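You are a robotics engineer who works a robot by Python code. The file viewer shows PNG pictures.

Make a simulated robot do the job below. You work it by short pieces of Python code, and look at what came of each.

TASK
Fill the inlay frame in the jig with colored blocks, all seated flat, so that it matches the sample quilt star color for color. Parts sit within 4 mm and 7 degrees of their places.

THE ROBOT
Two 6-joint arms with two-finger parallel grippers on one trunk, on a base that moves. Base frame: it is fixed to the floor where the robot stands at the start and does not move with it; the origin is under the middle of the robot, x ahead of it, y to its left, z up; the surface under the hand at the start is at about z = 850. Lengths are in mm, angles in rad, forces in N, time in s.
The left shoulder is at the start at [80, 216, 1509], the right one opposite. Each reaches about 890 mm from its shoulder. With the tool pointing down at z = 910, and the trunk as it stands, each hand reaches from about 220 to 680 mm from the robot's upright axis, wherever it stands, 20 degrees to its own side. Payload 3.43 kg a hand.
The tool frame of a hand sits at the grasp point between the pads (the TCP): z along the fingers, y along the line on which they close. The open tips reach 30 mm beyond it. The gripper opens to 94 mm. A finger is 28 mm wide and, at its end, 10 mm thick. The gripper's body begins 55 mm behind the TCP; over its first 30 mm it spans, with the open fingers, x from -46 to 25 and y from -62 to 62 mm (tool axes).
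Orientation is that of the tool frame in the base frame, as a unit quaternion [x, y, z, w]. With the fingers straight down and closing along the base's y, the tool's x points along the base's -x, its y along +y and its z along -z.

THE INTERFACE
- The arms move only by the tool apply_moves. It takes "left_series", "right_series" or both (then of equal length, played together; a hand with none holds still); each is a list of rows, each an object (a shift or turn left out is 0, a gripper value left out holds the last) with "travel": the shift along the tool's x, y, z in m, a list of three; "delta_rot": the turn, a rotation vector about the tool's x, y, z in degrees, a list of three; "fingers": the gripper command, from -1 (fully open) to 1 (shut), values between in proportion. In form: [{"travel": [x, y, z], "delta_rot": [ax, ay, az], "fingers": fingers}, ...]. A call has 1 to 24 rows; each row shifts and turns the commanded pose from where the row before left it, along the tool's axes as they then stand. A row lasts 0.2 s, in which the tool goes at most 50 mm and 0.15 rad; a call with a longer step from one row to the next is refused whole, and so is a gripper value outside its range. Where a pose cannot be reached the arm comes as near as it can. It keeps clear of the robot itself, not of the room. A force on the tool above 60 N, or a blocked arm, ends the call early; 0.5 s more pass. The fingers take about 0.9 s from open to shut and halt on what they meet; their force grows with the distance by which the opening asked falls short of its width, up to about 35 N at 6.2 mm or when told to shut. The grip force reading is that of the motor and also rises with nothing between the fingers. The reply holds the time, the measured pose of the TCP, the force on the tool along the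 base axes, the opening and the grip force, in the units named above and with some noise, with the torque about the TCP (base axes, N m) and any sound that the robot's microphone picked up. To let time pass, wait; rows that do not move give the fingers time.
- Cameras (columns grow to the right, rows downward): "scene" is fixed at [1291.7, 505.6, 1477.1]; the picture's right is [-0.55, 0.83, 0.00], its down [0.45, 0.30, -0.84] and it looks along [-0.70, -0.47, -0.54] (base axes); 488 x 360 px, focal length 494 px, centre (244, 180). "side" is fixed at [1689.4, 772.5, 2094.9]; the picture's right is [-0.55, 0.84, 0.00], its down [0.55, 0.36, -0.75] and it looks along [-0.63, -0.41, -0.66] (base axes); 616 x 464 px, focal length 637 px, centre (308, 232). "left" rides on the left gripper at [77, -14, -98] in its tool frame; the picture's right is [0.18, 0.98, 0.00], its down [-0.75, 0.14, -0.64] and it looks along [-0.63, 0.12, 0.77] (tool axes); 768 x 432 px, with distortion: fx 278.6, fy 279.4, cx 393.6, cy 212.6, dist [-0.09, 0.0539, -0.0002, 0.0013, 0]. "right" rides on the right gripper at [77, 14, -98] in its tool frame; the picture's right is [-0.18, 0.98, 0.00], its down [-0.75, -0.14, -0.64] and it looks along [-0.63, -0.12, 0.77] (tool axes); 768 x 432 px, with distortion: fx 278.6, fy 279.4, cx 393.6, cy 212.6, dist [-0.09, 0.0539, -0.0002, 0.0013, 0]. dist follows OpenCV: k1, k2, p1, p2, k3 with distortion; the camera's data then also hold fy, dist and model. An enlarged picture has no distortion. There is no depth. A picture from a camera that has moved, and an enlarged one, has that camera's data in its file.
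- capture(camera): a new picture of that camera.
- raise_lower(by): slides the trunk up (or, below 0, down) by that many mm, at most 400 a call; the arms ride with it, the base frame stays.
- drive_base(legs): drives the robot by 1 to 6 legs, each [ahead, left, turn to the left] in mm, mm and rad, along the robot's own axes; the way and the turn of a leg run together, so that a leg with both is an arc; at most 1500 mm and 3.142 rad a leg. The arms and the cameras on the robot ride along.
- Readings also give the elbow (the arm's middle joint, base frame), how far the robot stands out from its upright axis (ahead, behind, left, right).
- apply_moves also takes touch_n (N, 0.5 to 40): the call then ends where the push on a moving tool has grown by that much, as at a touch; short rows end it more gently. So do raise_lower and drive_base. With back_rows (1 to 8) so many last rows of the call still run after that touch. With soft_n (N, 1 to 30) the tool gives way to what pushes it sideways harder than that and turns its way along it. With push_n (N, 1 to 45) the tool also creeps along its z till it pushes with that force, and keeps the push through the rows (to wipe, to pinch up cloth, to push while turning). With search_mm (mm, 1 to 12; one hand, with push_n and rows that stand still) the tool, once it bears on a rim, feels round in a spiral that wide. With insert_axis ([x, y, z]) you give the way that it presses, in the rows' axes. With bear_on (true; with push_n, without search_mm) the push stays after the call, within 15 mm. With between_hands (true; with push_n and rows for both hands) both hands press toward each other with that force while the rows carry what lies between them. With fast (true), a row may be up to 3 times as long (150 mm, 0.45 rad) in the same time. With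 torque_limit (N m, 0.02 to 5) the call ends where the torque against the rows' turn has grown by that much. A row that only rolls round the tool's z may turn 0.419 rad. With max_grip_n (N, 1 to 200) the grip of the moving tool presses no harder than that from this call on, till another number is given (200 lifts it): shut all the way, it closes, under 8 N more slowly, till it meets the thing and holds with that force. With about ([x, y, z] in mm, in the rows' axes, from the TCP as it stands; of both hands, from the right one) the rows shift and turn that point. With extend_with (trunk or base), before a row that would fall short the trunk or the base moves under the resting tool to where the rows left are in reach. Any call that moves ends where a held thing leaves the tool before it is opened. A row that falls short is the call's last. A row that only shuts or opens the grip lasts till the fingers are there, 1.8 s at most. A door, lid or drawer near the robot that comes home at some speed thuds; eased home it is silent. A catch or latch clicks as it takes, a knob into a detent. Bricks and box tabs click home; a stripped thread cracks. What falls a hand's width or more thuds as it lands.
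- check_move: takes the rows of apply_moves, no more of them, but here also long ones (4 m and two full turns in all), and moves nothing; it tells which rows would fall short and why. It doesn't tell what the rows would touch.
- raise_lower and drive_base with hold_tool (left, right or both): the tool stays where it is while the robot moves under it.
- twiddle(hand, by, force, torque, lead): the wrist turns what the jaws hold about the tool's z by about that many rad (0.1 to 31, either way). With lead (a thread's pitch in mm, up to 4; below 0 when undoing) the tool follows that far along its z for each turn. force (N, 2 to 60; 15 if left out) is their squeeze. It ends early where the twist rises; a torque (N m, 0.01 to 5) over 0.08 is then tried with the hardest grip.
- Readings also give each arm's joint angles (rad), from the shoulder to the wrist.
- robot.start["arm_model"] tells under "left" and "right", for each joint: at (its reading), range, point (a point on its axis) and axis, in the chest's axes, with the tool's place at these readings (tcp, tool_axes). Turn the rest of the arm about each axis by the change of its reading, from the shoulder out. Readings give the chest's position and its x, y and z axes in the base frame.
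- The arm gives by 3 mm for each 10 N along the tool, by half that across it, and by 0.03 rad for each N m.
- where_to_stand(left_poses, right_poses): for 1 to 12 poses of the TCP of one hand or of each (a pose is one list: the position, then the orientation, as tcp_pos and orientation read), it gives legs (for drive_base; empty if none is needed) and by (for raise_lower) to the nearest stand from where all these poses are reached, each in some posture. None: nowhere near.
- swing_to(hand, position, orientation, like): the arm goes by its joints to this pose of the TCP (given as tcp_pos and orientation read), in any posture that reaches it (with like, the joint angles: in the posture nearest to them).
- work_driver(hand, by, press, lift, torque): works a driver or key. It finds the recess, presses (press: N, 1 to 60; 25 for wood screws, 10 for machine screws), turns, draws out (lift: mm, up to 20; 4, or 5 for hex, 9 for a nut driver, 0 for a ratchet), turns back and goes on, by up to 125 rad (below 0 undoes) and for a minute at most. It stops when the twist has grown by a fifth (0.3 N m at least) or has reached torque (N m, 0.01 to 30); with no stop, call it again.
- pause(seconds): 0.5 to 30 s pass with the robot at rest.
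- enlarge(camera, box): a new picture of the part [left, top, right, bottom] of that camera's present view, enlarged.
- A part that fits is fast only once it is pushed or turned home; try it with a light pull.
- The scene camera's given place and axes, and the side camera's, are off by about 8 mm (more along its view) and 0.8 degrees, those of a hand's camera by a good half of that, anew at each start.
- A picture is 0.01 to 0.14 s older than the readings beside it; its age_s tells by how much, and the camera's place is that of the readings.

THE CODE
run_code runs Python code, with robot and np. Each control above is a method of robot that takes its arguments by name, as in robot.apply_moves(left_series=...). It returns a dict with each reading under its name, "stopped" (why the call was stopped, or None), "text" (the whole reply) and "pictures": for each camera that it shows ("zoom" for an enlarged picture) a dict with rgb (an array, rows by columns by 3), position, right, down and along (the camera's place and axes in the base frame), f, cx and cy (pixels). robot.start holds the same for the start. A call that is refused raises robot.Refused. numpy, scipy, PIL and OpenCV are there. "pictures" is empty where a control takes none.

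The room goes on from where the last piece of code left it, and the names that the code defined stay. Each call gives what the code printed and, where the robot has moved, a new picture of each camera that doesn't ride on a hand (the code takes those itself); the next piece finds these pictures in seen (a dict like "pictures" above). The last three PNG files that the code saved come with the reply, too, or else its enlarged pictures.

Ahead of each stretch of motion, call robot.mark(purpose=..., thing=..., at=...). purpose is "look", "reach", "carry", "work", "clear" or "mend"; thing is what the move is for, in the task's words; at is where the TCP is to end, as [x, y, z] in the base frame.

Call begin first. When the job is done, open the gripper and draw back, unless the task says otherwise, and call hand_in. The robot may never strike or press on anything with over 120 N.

Request:
begin()

```text
The code runs in /workdir/runs/start0.
t: 0.0
left_tcp_pos: [587.0, 298.8, 1064.0]
left_orientation: [0.001, 1.0, 0.0, 0.001]
left_contact_force: [-0.2, 0.1, 0.4]
left_moment: [-0.02, -0.01, 0.01]
left_grip_width: 93.9
left_gripper_force: 0.0
left_joint angles: [0.164, 0.48, 0.0, 1.414, 0.0, -1.894, -0.164]
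left_elbow: [277.0, 248.7, 1201.6]
right_tcp_pos: [515.0, -133.3, 1065.2]
right_orientation: [0.0, 1.0, 0.001, 0.001]
right_contact_force: [-0.5, -0.3, 0.1]
right_moment: [0.02, 0.01, -0.02]
right_grip_width: 94.2
right_gripper_force: 0.0
right_joint angles: [-0.185, 0.286, 0.0, 1.712, 0.0, -1.998, 0.185]
right_elbow: [215.1, -190.9, 1171.4]
trunk travel left (down, up): [-840.0, 0.0]
robot x, y, heading: [-1.8, -1.0, -0.001]
stands out: [632.0, 332.0, 361.0, 304.0]
chest position: [1.0, 0.4, 1508.5]
chest axes: [[1.0, 0.0, -0.0003], [0.0, 1.0, 0.0], [0.0003, 0.0, 1.0]]
at 0 s; pictures: scene, side
```

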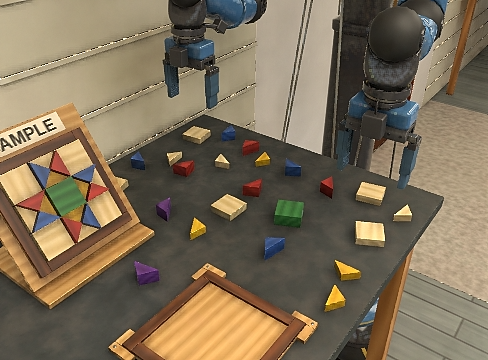

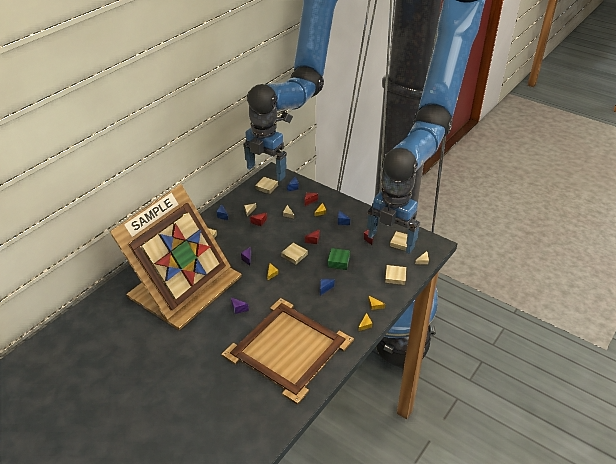

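```python
from PIL import Image
import cv2
print(robot.start.keys())
def save(p,name,scale=1):
    im=Image.fromarray(p['rgb'])
    if scale!=1: im=im.resize((int(im.width*scale),int(im.height*scale)),Image.LANCZOS)
    im.save(name)
r=robot.enlarge(camera='scene',box=[0,100,160,310])
pz=r['pictures']['zoom']; print({k:v for k,v in pz.items() if k!='rgb'}, pz['rgb'].shape)
save(pz,'a.png')
L=robot.capture(camera='left')['pictures']['left']; R=robot.capture(camera='right')['pictures']['right']
print({k:v for k,v in L.items() if k!='rgb'})
save(L,'b.png',1.5); save(R,'c.png',1.5)
print(robot.start['arm_model'])
```

```text
dict_keys(['stopped', 'text', 't', 'left_tcp_pos', 'left_orientation', 'left_contact_force', 'left_moment', 'left_grip_width', 'left_gripper_force', 'left_joint angles', 'left_elbow', 'right_tcp_pos', 'right_orientation', 'right_contact_force', 'right_moment', 'right_grip_width', 'right_gripper_force', 'right_joint angles', 'right_elbow', 'trunk travel left (down, up)', 'robot x, y, heading', 'stands out', 'chest position', 'chest axes', 'pictures', 'arm_model'])
{'position': array([1291.7,  505.6, 1477.1]), 'right': array([-0.5532,  0.833 ,  0.    ]), 'down': array([ 0.4481,  0.2976, -0.843 ]), 'along': array([-0.7023, -0.4664, -0.5379]), 'f': 847.8, 'cx': 418.3, 'cy': 137.1, 'age_s': 0.109} (360, 488, 3)
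{'position': array([ 509.4,  285.5, 1162.6]), 'right': array([-1.844e-01,  9.828e-01,  4.000e-04]), 'down': array([0.7539, 0.1412, 0.6416]), 'along': array([ 0.6306,  0.1186, -0.767 ]), 'f': 278.6, 'cx': 393.6, 'cy': 212.6, 'fy': 279.4, 'dist': array([-0.09  ,  0.0539, -0.0002,  0.0013,  0.    ]), 'model': 'radial', 'age_s': 0.02}
{'left': {'at': [0.16371, 0.47909, 0.0, 1.41407, 0.0, -1.89316, -0.16371], 'range': [[-1.8675, 1.8675], [-1.15192, 2.16421], [0.0, 0.0], [0.03491, 2.56563], [-2.86234, 2.86234], [-2.00713, 2.00713], [-3.00197, 3.00197]], 'point': [[79.6, 215.6, 102.1], [79.6, 215.6, 0.2], [129.1, 223.7, -96.2], [276.9, 248.2, -304.3], [383.6, 265.8, -307.2], [585.7, 299.1, -238.7], [585.7, 299.1, -308.7]], 'axis': [[-0.0003, 0.0, 1.0], [0.1629, -0.9866, 0.0], [0.0, 0.0, 0.0], [0.1629, -0.9866, 0.0], [-0.9357, -0.1545, -0.317], [0.1629, -0.9866, 0.0], [-0.0003, -0.0001, 1.0]], 'slides': [False, False, False, False, False, False, False], 'tcp': [585.7, 299.2, -443.7], 'tool_axes': [[-1.0, 0.0, -0.0003], [0.0, 1.0, 0.0001], [0.0003, 0.0001, -1.0]]}, 'right': {'at': [-0.18535, 0.28623, 0.0, 1.71269, -0.00017, -1.99893, 0.18553], 'range': [[-1.8675, 1.8675], [-1.15192, 2.16421], [0.0, 0.0], [0.03491, 2.56563], [-2.86234, 2.86234], [-2.00713, 2.00713], [-3.00197, 3.00197]], 'point': [[79.6, -215.7, 102.1], [79.6, -215.7, 0.2], [109.8, -210.0, -104.1], [215.2, -190.3, -337.0], [321.1, -170.4, -328.4], [514.2, -134.2, -238.7], [514.2, -134.2, -308.7]], 'axis': [[0.0003, 0.0, -1.0], [0.1844, -0.9829, 0.0], [0.0, 0.0, 0.0], [0.1844, -0.9829, 0.0], [0.894, 0.1677, 0.4154], [0.1843, -0.9829, 0.0001], [0.0004, 0.0, -1.0]], 'slides': [False, False, False, False, False, False, False], 'tcp': [514.3, -134.2, -443.7], 'tool_axes': [[-1.0, 0.0001, -0.0004], [0.0001, 1.0, 0.0], [0.0004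, 0.0, -1.0]]}}
at 0 s; pictures: a.png, b.png, c.png
```

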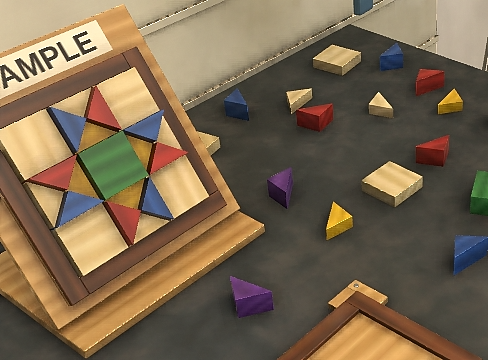

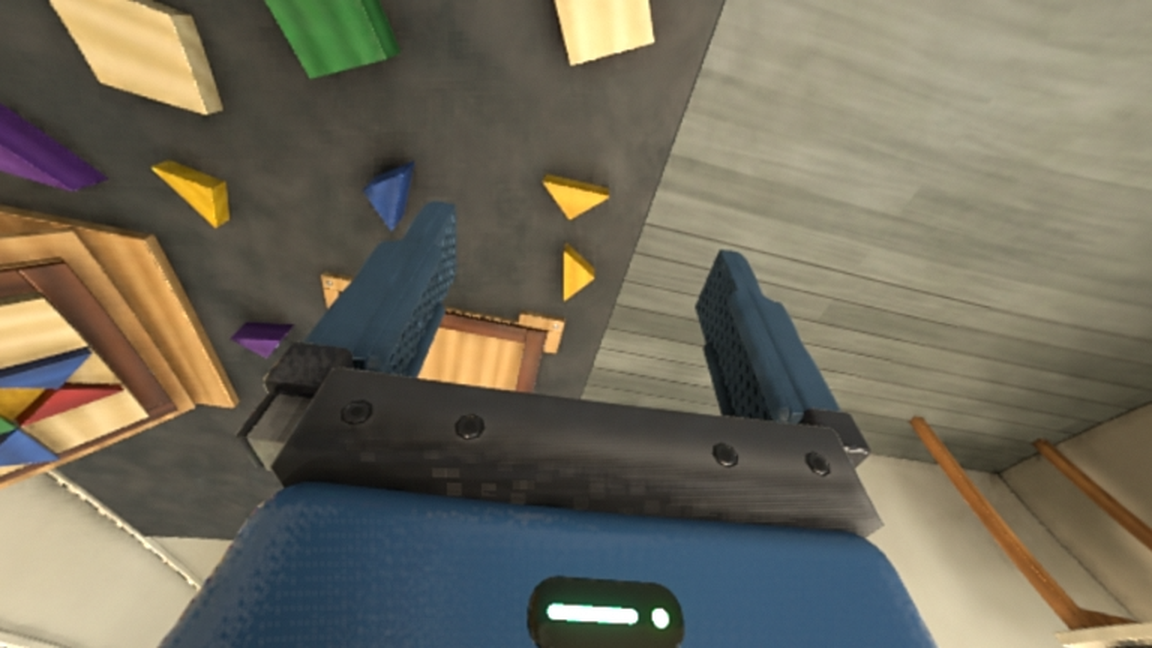

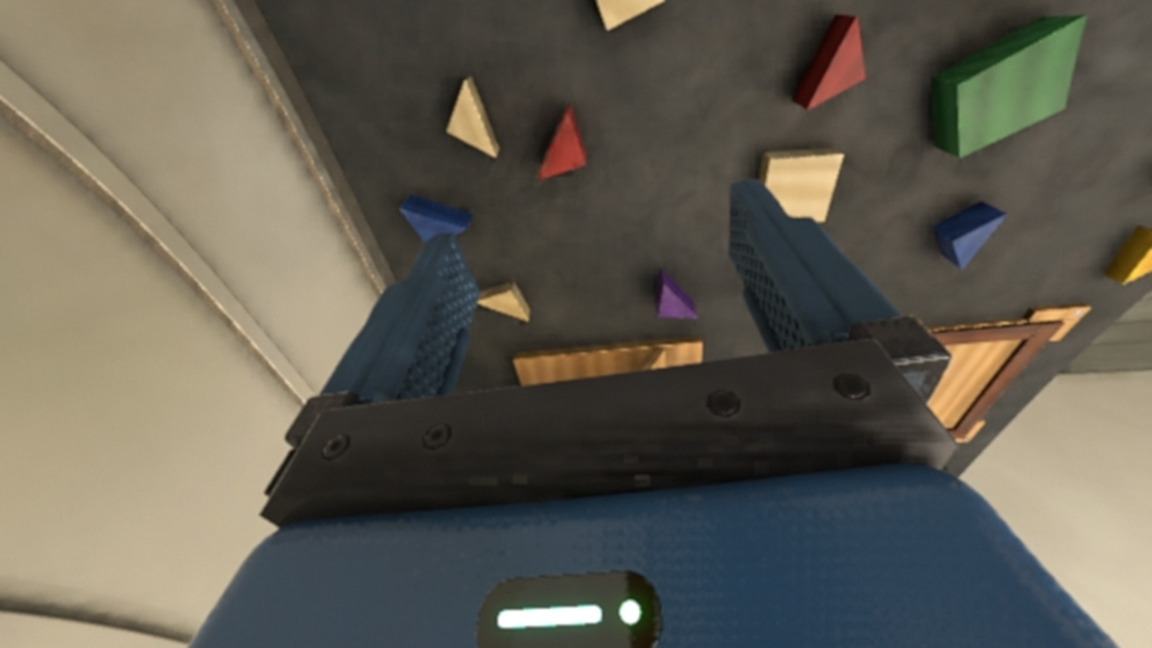

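```python
def zoom(cam,box):
    return robot.enlarge(camera=cam,box=box)['pictures']['zoom']
z1=zoom('scene',[0,130,140,280]); save(z1,'a.png',2)
z2=zoom('side',[120,200,230,310]); save(z2,'b.png',1.6)
z3=zoom('side',[215,290,365,410]); save(z3,'c.png',1.6)
print(z1['rgb'].shape,z2['rgb'].shape)
```

```text
(360, 488, 3) (464, 616, 3)
at 0 s; pictures: a.png, b.png, c.png
```

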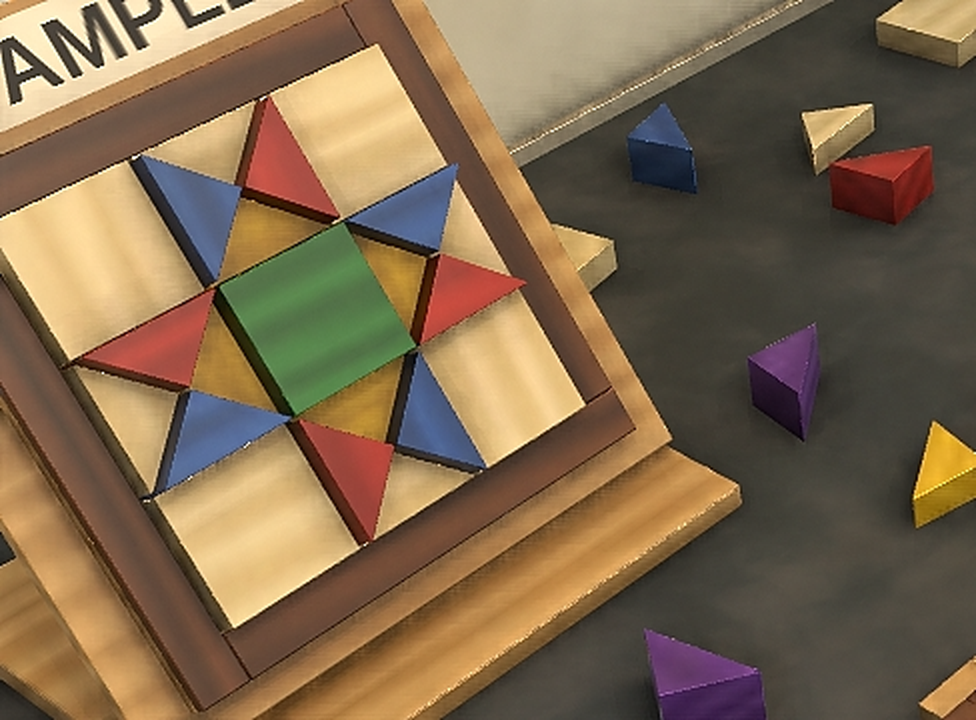

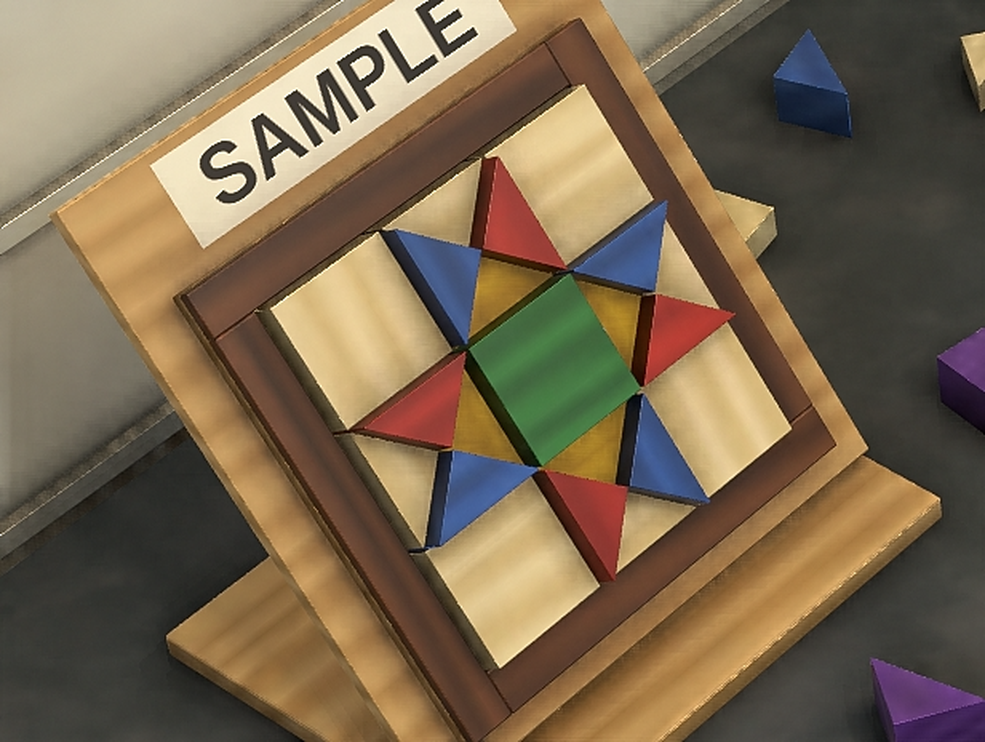

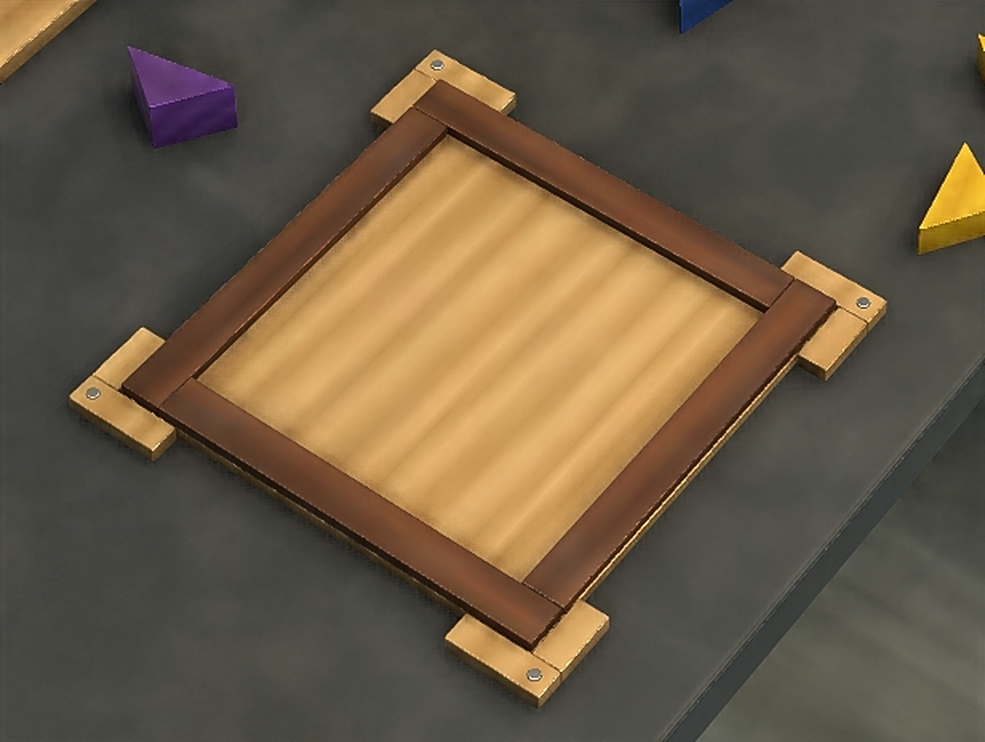

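```python
import time
S0=robot.start['pictures']['scene']; D0=robot.start['pictures']['side']
def ray(p,u,v):
    if 'dist' in p and p['dist'] is not None:
        K=np.array([[p['f'],0,p['cx']],[0,p.get('fy',p['f']),p['cy']],[0,0,1]])
        x,y=cv2.undistortPoints(np.array([[[u,v]]],float),K,np.array(p['dist'],float))[0,0]
    else:
        x=(u-p['cx'])/p['f']; y=(v-p['cy'])/p.get('fy',p['f'])
    d=np.array(p['along'])+x*np.array(p['right'])+y*np.array(p['down'])
    return np.array(p['position'],float),d/np.linalg.norm(d)
def onz(p,u,v,z):
    o,d=ray(p,u,v); return o+d*(z-o[2])/d[2]
for n,(u,v) in dict(fr1=(283,312),fr2=(332,338),fr3=(295,379),fr4=(245,352),tab1=(271,164),tab2=(457,243),tab3=(285,460),green=(339,256),sq=(266,184),y=(365,321)).items():
    print(n,onz(D0,u,v,855).round())
z1=zoom('scene',[110,110,310,250]); save(z1,'a.png',2.2)
z2=zoom('scene',[240,160,440,320]); save(z2,'b.png',2.2)
z3=zoom('side',[195,160,445,345]); save(z3,'c.png',2)
```

```text
fr1 [795. 112. 855.]
fr2 [799. 263. 855.]
fr3 [951. 255. 855.]
fr4 [952. 108. 855.]
tab1 [ 270. -302.  855.]
tab2 [299. 383. 855.]
tab3 [1133.  352.  855.]
green [534. 124. 855.]
sq [ 371. -250.  855.]
y [706. 305. 855.]
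at 0 s; pictures: a.png, b.png, c.png
```

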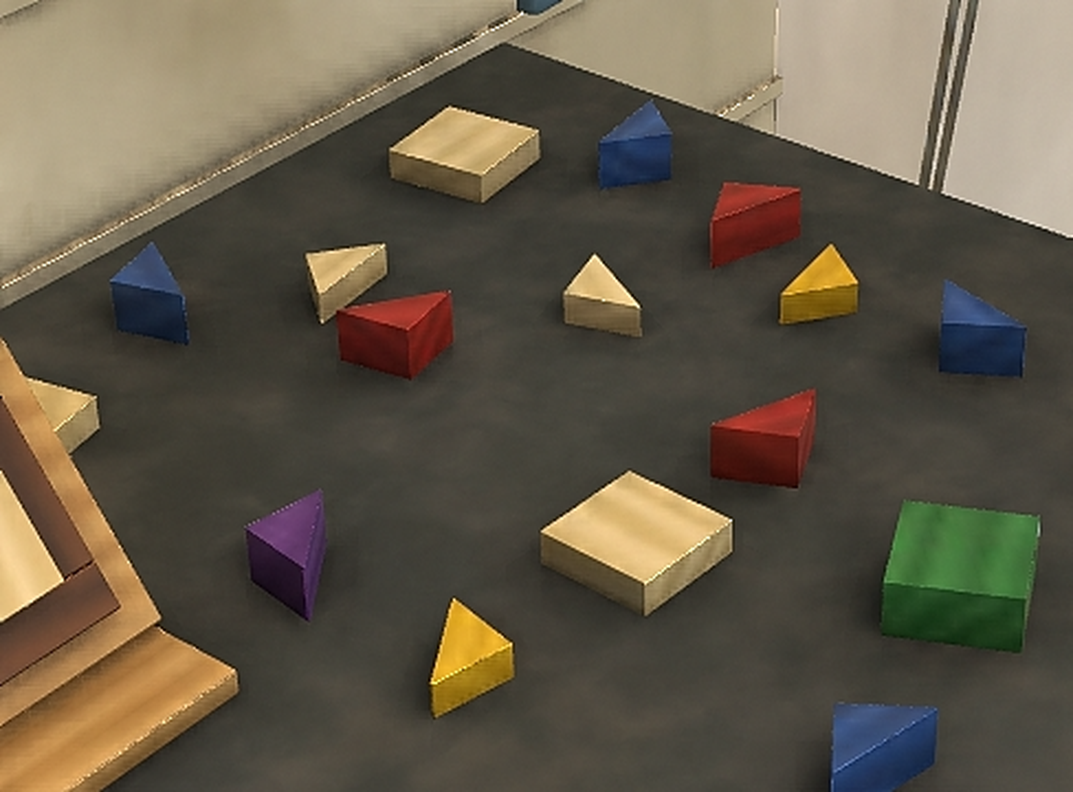

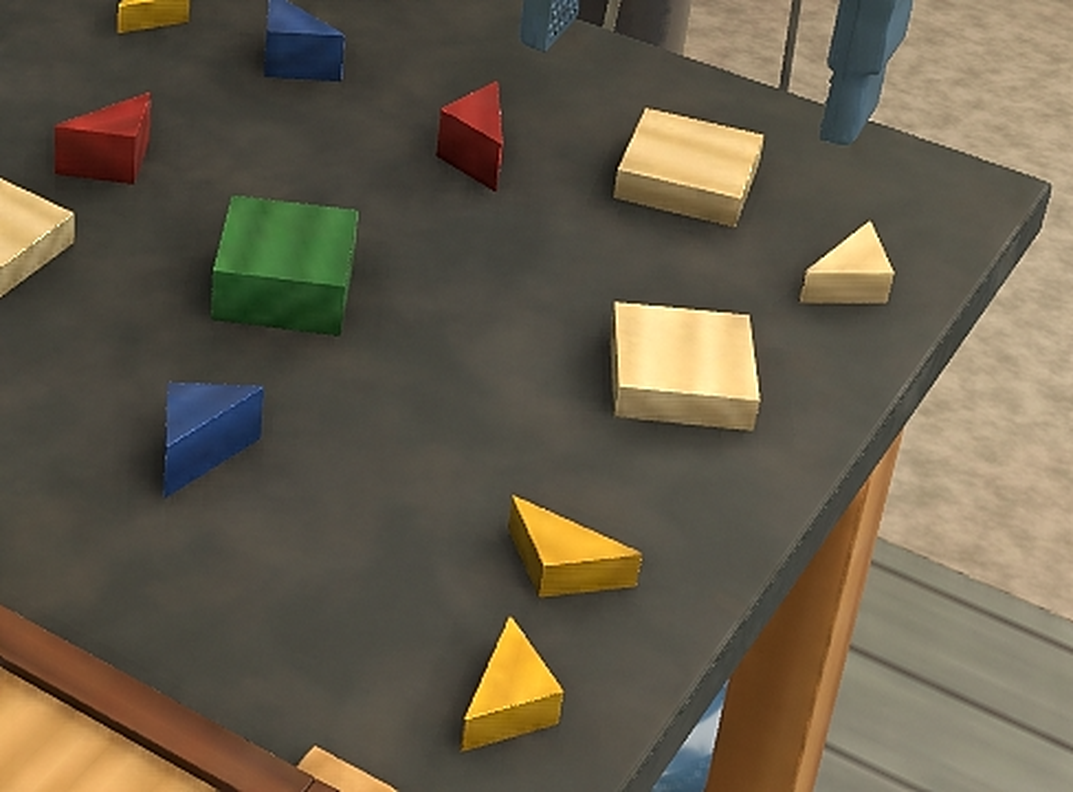

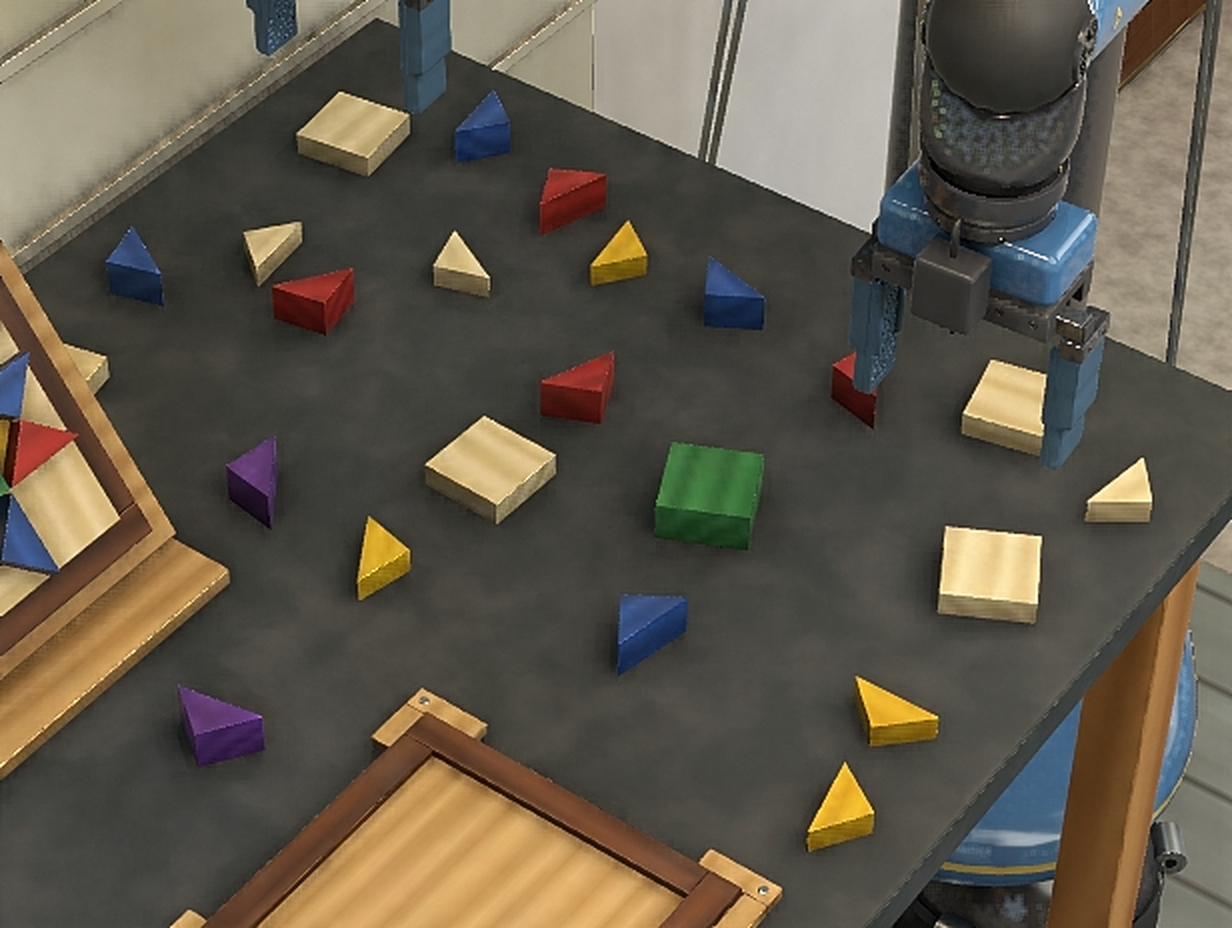

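```python
z1=zoom('side',[300,0,616,440]); save(z1,'a.png',2)
z2=zoom('scene',[250,0,488,360]); save(z2,'b.png',2.2)
z3=zoom('side',[340,250,500,430]); save(z3,'c.png',1.6)
qd=[0,1,0,0]
for poses in ([[926,135,880]+qd,[926,237,880]+qd],):
    print(robot.where_to_stand(left_poses=poses))
print(robot.where_to_stand(left_poses=[[926,135,880]+qd,[926,237,880]+qd,[400,300,880]+qd],right_poses=[[371,-250,880]+qd,[620,-250,880]+qd]))
```

```text
{'stopped': None, 'text': 'legs: [[675.0, 525.0, 0.0], [0.0, 0.0, -1.047]]\nby: -100.0', 'legs': [[675.0, 525.0, 0.0], [0.0, 0.0, -1.047]], 'by': -100.0, 'pictures': {}}
{'stopped': None, 'text': 'legs: None\nby: None', 'legs': None, 'by': None, 'pictures': {}}
at 0 s; pictures: scene, side, a.png, b.png, c.png
```

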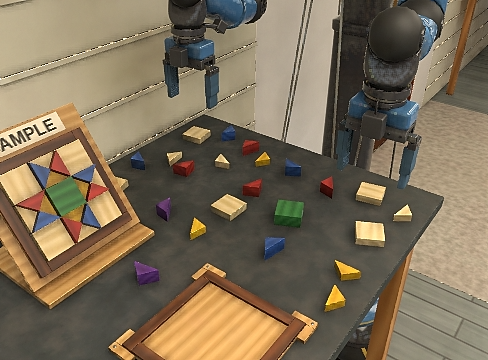

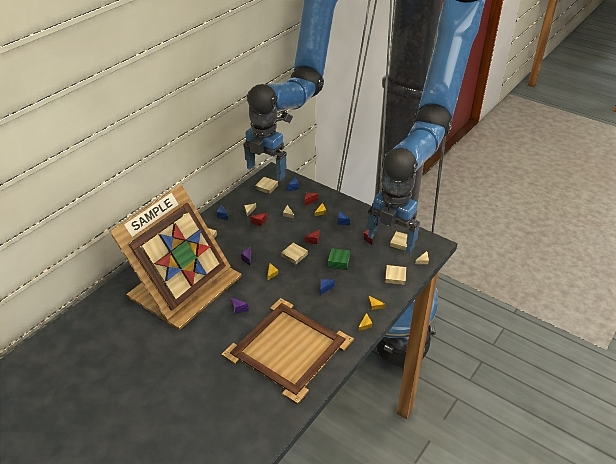

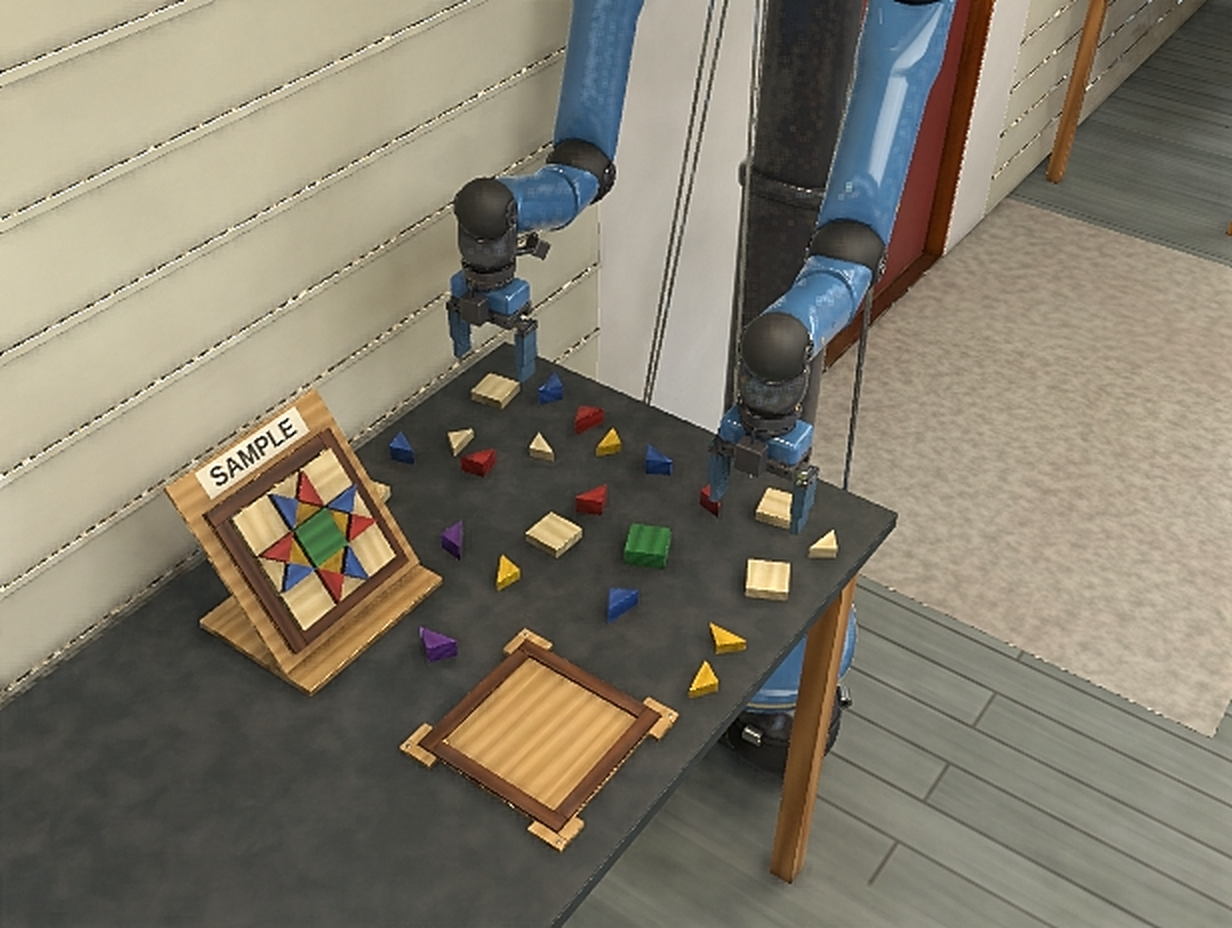

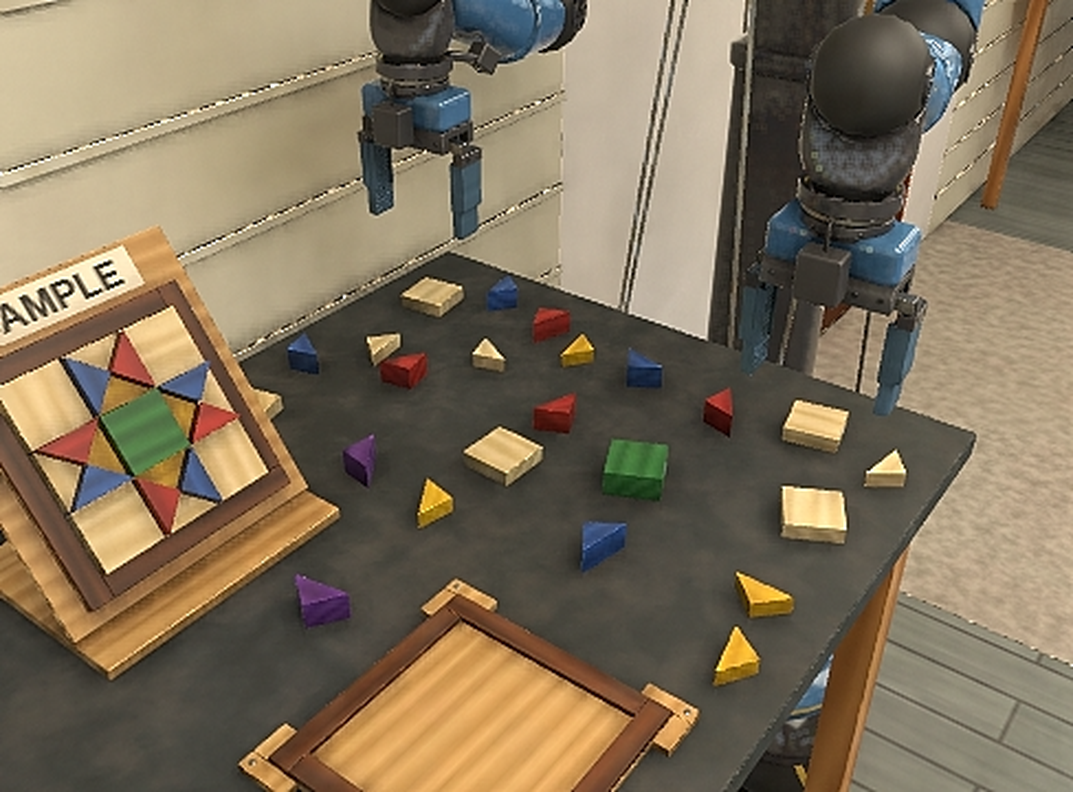

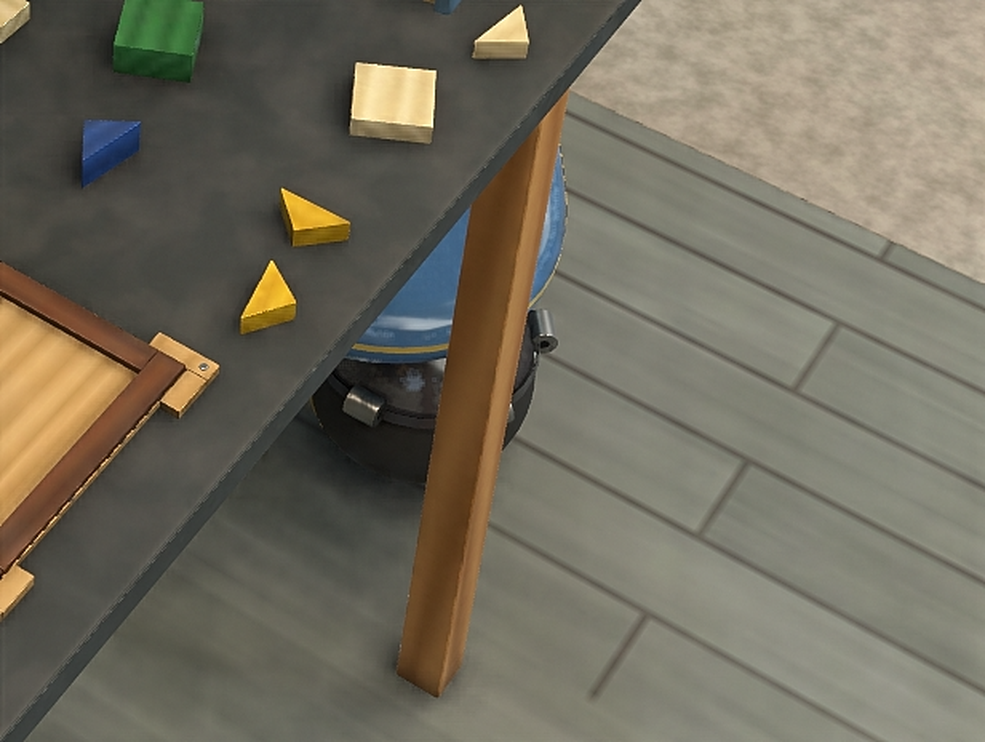

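```python
lib = r'''
import numpy as np, cv2
from PIL import Image
from scipy.spatial.transform import Rotation as Rot
from scipy.optimize import least_squares
from scipy.ndimage import map_coordinates, gaussian_filter
def camR(p):
    M=np.array([p['right'],p['down'],p['along']],float).T
    U,s,Vt=np.linalg.svd(M); return U@Vt
def proj(p,C,R,X):
    Y=(np.asarray(X,float)-C)@R
    x=Y[...,0]/Y[...,2]; y=Y[...,1]/Y[...,2]
    if p.get('dist') is not None:
        k1,k2,p1,p2,k3=p['dist']; r2=x*x+y*y; g=1+k1*r2+k2*r2*r2
        x,y=x*g+2*p1*x*y+p2*(r2+2*x*x), y*g+p1*(r2+2*y*y)+2*p2*x*y
    return np.stack([p['f']*x+p['cx'],p.get('fy',p['f'])*y+p['cy']],-1)
def R2(a): return np.array([[np.cos(a),-np.sin(a)],[np.sin(a),np.cos(a)]])
def outline(kind,s):
    # tri: origin at the middle of the hypotenuse (length s), apex toward +x ; CCW
    if kind=='tri': return np.array([[0,-s/2],[s/2,0],[0,s/2]])
    return np.array([[-1,-1],[1,-1],[1,1],[-1,1]])*s/2
def prism(kind,s,h,x,y,a,z0):
    P=outline(kind,s)@R2(a).T+[x,y]; n=len(P)
    return np.vstack([np.c_[P,np.full(n,z0+h)],np.c_[P,np.full(n,z0)]])
def vis_edges(V,C,marg=0.12):
    n=len(V)//2; E=[]; f=[]
    up=V[0]-V[n]; up=up/np.linalg.norm(up)
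    for i in range(n):
        j=(i+1)%n; d=V[j]-V[i]; nr=np.cross(d,up); nr/=np.linalg.norm(nr)
        w=C-(V[i]+V[j])/2; f.append(nr@w/np.linalg.norm(w))
    for i in range(n):
        j=(i+1)%n
        if f[i]>marg or f[i]<-0.01: E.append((i,j))
        if f[i]>marg: E.append((n+i,n+j))
        a,b=f[i],f[i-1]
        if max(a,b)>marg and (min(a,b)>marg or min(a,b)<-0.01): E.append((i,n+i))
    return E
def prep(p,sig=1.0):
    if 'g' not in p:
        im=p['rgb'].astype(np.float32)
        p['g']=np.stack([gaussian_filter(im[...,k],sig) for k in range(3)],-1)
    return p['g']
def find_edge(p,a,b,rad,nseg=4,trim=0.12,minstr=2.0):
    """edge points near the image segment a-b; profiles are averaged along short pieces"""
    g=prep(p); H,W=g.shape[:2]
    d=b-a; Ln=np.linalg.norm(d)
    if Ln<8: return []
    t=d/Ln; n=np.array([-t[1],t[0]]); out=[]
    offs=np.arange(-rad-1,rad+1.01,0.25)
    ed=np.linspace(trim,1-trim,nseg+1)
    for k in range(nseg):
        m=max(3,int((ed[k+1]-ed[k])*Ln))
        ts=np.linspace(ed[k],ed[k+1],m)
        P=a[None,None]+ts[:,None,None]*d+offs[None,:,None]*n
        if P[...,0].min()<1 or P[...,1].min()<1 or P[...,0].max()>W-1 or P[...,1].max()>H-1: continue
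        prof=np.stack([map_coordinates(g[...,c],[P[...,1]-0.5,P[...,0]-0.5],order=1).mean(0) for c in range(3)],-1)
        gr=np.linalg.norm(prof[4:]-prof[:-4],axis=1); oo=offs[2:-2]
        w=gr*np.exp(-0.5*(oo/(rad*1.2))**2)
        i=int(np.argmax(w))
        while 0<i<len(gr)-1 and (gr[i+1]>gr[i] or gr[i-1]>gr[i]): i+= 1 if gr[i+1]>gr[i-1] else -1
        if i<=0 or i>=len(gr)-1 or gr[i]<minstr: continue
        den=gr[i-1]-2*gr[i]+gr[i+1]; o=oo[i]+(0.25*0.5*(gr[i-1]-gr[i+1])/den if den<0 else 0)
        tm=(ed[k]+ed[k+1])/2
        out.append((a+tm*d+o*n,gr[i],tm))
    return out
def line_res(A,B,Q):
    d=B-A; return (d[...,0]*(Q[...,1]-A[...,1])-d[...,1]*(Q[...,0]-A[...,0]))/np.linalg.norm(d,axis=-1)
def draw(p,segs,pts=(),scale=2):
    im=cv2.resize(p['rgb'],None,fx=scale,fy=scale,interpolation=cv2.INTER_CUBIC)
    for a,b in segs:
        if np.all(np.abs(np.r_[a,b])<2e4):
            cv2.line(im,tuple(int(v) for v in (np.array(a)*scale-0.5)*16),tuple(int(v) for v in (np.array(b)*scale-0.5)*16),(0,255,255),1,cv2.LINE_AA,4)
    for q in pts: cv2.circle(im,tuple(int(v) for v in (np.array(q)*scale-0.5)*16),24,(255,0,255),-1,cv2.LINE_AA,4)
    return im
def sheet(ims,cols,name,w=None):
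    if w: ims=[cv2.resize(i,(w,int(i.shape[0]*w/i.shape[1])),interpolation=cv2.INTER_AREA) for i in ims]
    h=max(i.shape[0] for i in ims); ww=max(i.shape[1] for i in ims); rows=(len(ims)+cols-1)//cols
    S=np.zeros((rows*h,cols*ww,3),np.uint8)
    for k,i in enumerate(ims): S[k//cols*h:k//cols*h+i.shape[0],k%cols*ww:k%cols*ww+i.shape[1]]=i
    Image.fromarray(S).save(name)
'''
open('lib.py','w').write(lib); exec(lib)
zs=zoom('side',[195,160,445,345]); zb=zoom('scene',[240,160,440,320])
top={
'sqA':[(341,92),(410,115),(367,151),(297,128)],'blue1':[(495,91),(510,124),(456,131)],'red1':[(548,168),(606,174),(540,200)],
'yel1':[(629,220),(647,254),(591,262)],'blue2':[(709,257),(764,297),(705,297)],'cre1':[(455,231),(490,273),(433,264)],
'cre2':[(243,232),(301,222),(255,262)],'red2':[(273,286),(354,268),(325,299)],'blue3':[(132,227),(160,270),(106,263)],
'red3':[(613,351),(600,388),(541,384)],'sqB':[(485,417),(556,454),(495,497),(425,460)],'green':[(672,443),(763,453),(751,513),(656,503)],
'pur1':[(277,436),(271,488),(226,467)],'yel2':[(371,516),(410,549),(357,574)],'blue4':[(620,595),(686,596),(618,638)],
'pur2':[(178,685),(263,717),(195,730)],'yel3':[(856,676),(938,717),(871,721)],'yel4':[(846,762),(874,808),(807,826)],
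'sqC':[(945,526),(1041,534),(1038,599),(938,592)],'cre3':[(1143,458),(1152,496),(1087,499)]}
top2={'sqD':[(646,108),(764,134),(741,197),(616,169)],'red4':[(498,81),(502,143),(439,112)]}
def cls(n): return n.rstrip('0123456789ABCD')
def kind(n): return 'sq' if cls(n) in('sq','green') else 'tri'
def pose_from(P):
    P=np.array(P)[:,:2]
    if len(P)==4:
        c=P.mean(0); d=P-c; a=np.angle(np.sum((d[:,0]+1j*d[:,1])**4))/4-np.pi/4
        return [c[0],c[1],a],np.linalg.norm(P-np.roll(P,1,0),axis=1)
    Ls=[np.linalg.norm(P[(i+1)%3]-P[(i+2)%3]) for i in range(3)]; i=int(np.argmax(Ls))
    m=(P[(i+1)%3]+P[(i+2)%3])/2; d=P[i]-m
    return [m[0],m[1],np.arctan2(d[1],d[0])],np.array(Ls)
B={}
for T,p,sc in((top,zs,2),(top2,zb,2.2)):
  for n,pts in T.items():
    h=26 if cls(n) in('red','blue','green','pur') else 16
    B[n],Ls=pose_from([onz(p,u/sc,v/sc,850+h) for u,v in pts]); print(n,np.round(B[n][:2]),round(np.degrees(B[n][2])),Ls.round(1))
zr=zoom('right',[290,160,390,240]); save(zr,'a.png',1.3); print({k:v for k,v in zr.items() if k!='rgb'})
zf=zoom('right',[230,110,340,280]); save(zf,'b.png',1.5)
zg=zoom('scene',[340,100,430,195]); save(zg,'c.png',2.2)
```

```text
sqA [ 376. -242.] -88 [47.8 53.1 47.1 52.9]
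blue1 [ 334. -174.] 91 [35.6 50.2 37.6]
red1 [368. -77.] -108 [49.7 33.4 37.4]
yel1 [390. -35.] 93 [35.7 48.3 35.6]
blue2 [388.  55.] -13 [35.8 38.6 50. ]
cre1 [ 446. -101.] -31 [36.5 35.1 47.2]
cre2 [ 504. -208.] -80 [47.6 31.3 37.1]
red2 [ 529. -161.] 54 [33.7 34.6 51.4]
blue3 [ 563. -265.] -25 [34.5 37.5 47.4]
red3 [512.  19.] 69 [34.8 51.9 34.2]
sqB [596.  13.] -7 [50.2 52.4 50.  51.2]
green [551. 134.] -67 [51.  52.5 50.5 53.7]
pur1 [675. -81.] -48 [32.  37.8 43.6]
yel2 [694.  -5.] 116 [34.8 46.7 35.1]
blue4 [662. 164.] -101 [49.1 32.5 36. ]
pur2 [839.   7.] 4 [36.  34.1 51.9]
yel3 [633. 299.] -7 [35.7 32.9 50.7]
yel4 [713. 302.] 101 [37.1 49.1 33.6]
sqC [515. 295.] -65 [52.9 53.6 51.7 54.6]
cre3 [415. 323.] 85 [37.3 50.2 31.8]
sqD [374. 236.] -80 [55.3 53.8 54.7 54.9]
red4 [406. 156.] -55 [35.4 40.5 52.1]
{'position': array([ 438.7, -120.1, 1163.3]), 'right': array([ 1.837e-01,  9.830e-01, -5.000e-04]), 'down': array([ 0.7537, -0.1404,  0.6421]), 'along': array([ 0.6311, -0.1182, -0.7667]), 'f': 1496.9, 'cx': 676.6, 'cy': 286.2, 'age_s': 0.023}
at 0 s; pictures: a.png, b.png, c.png
```

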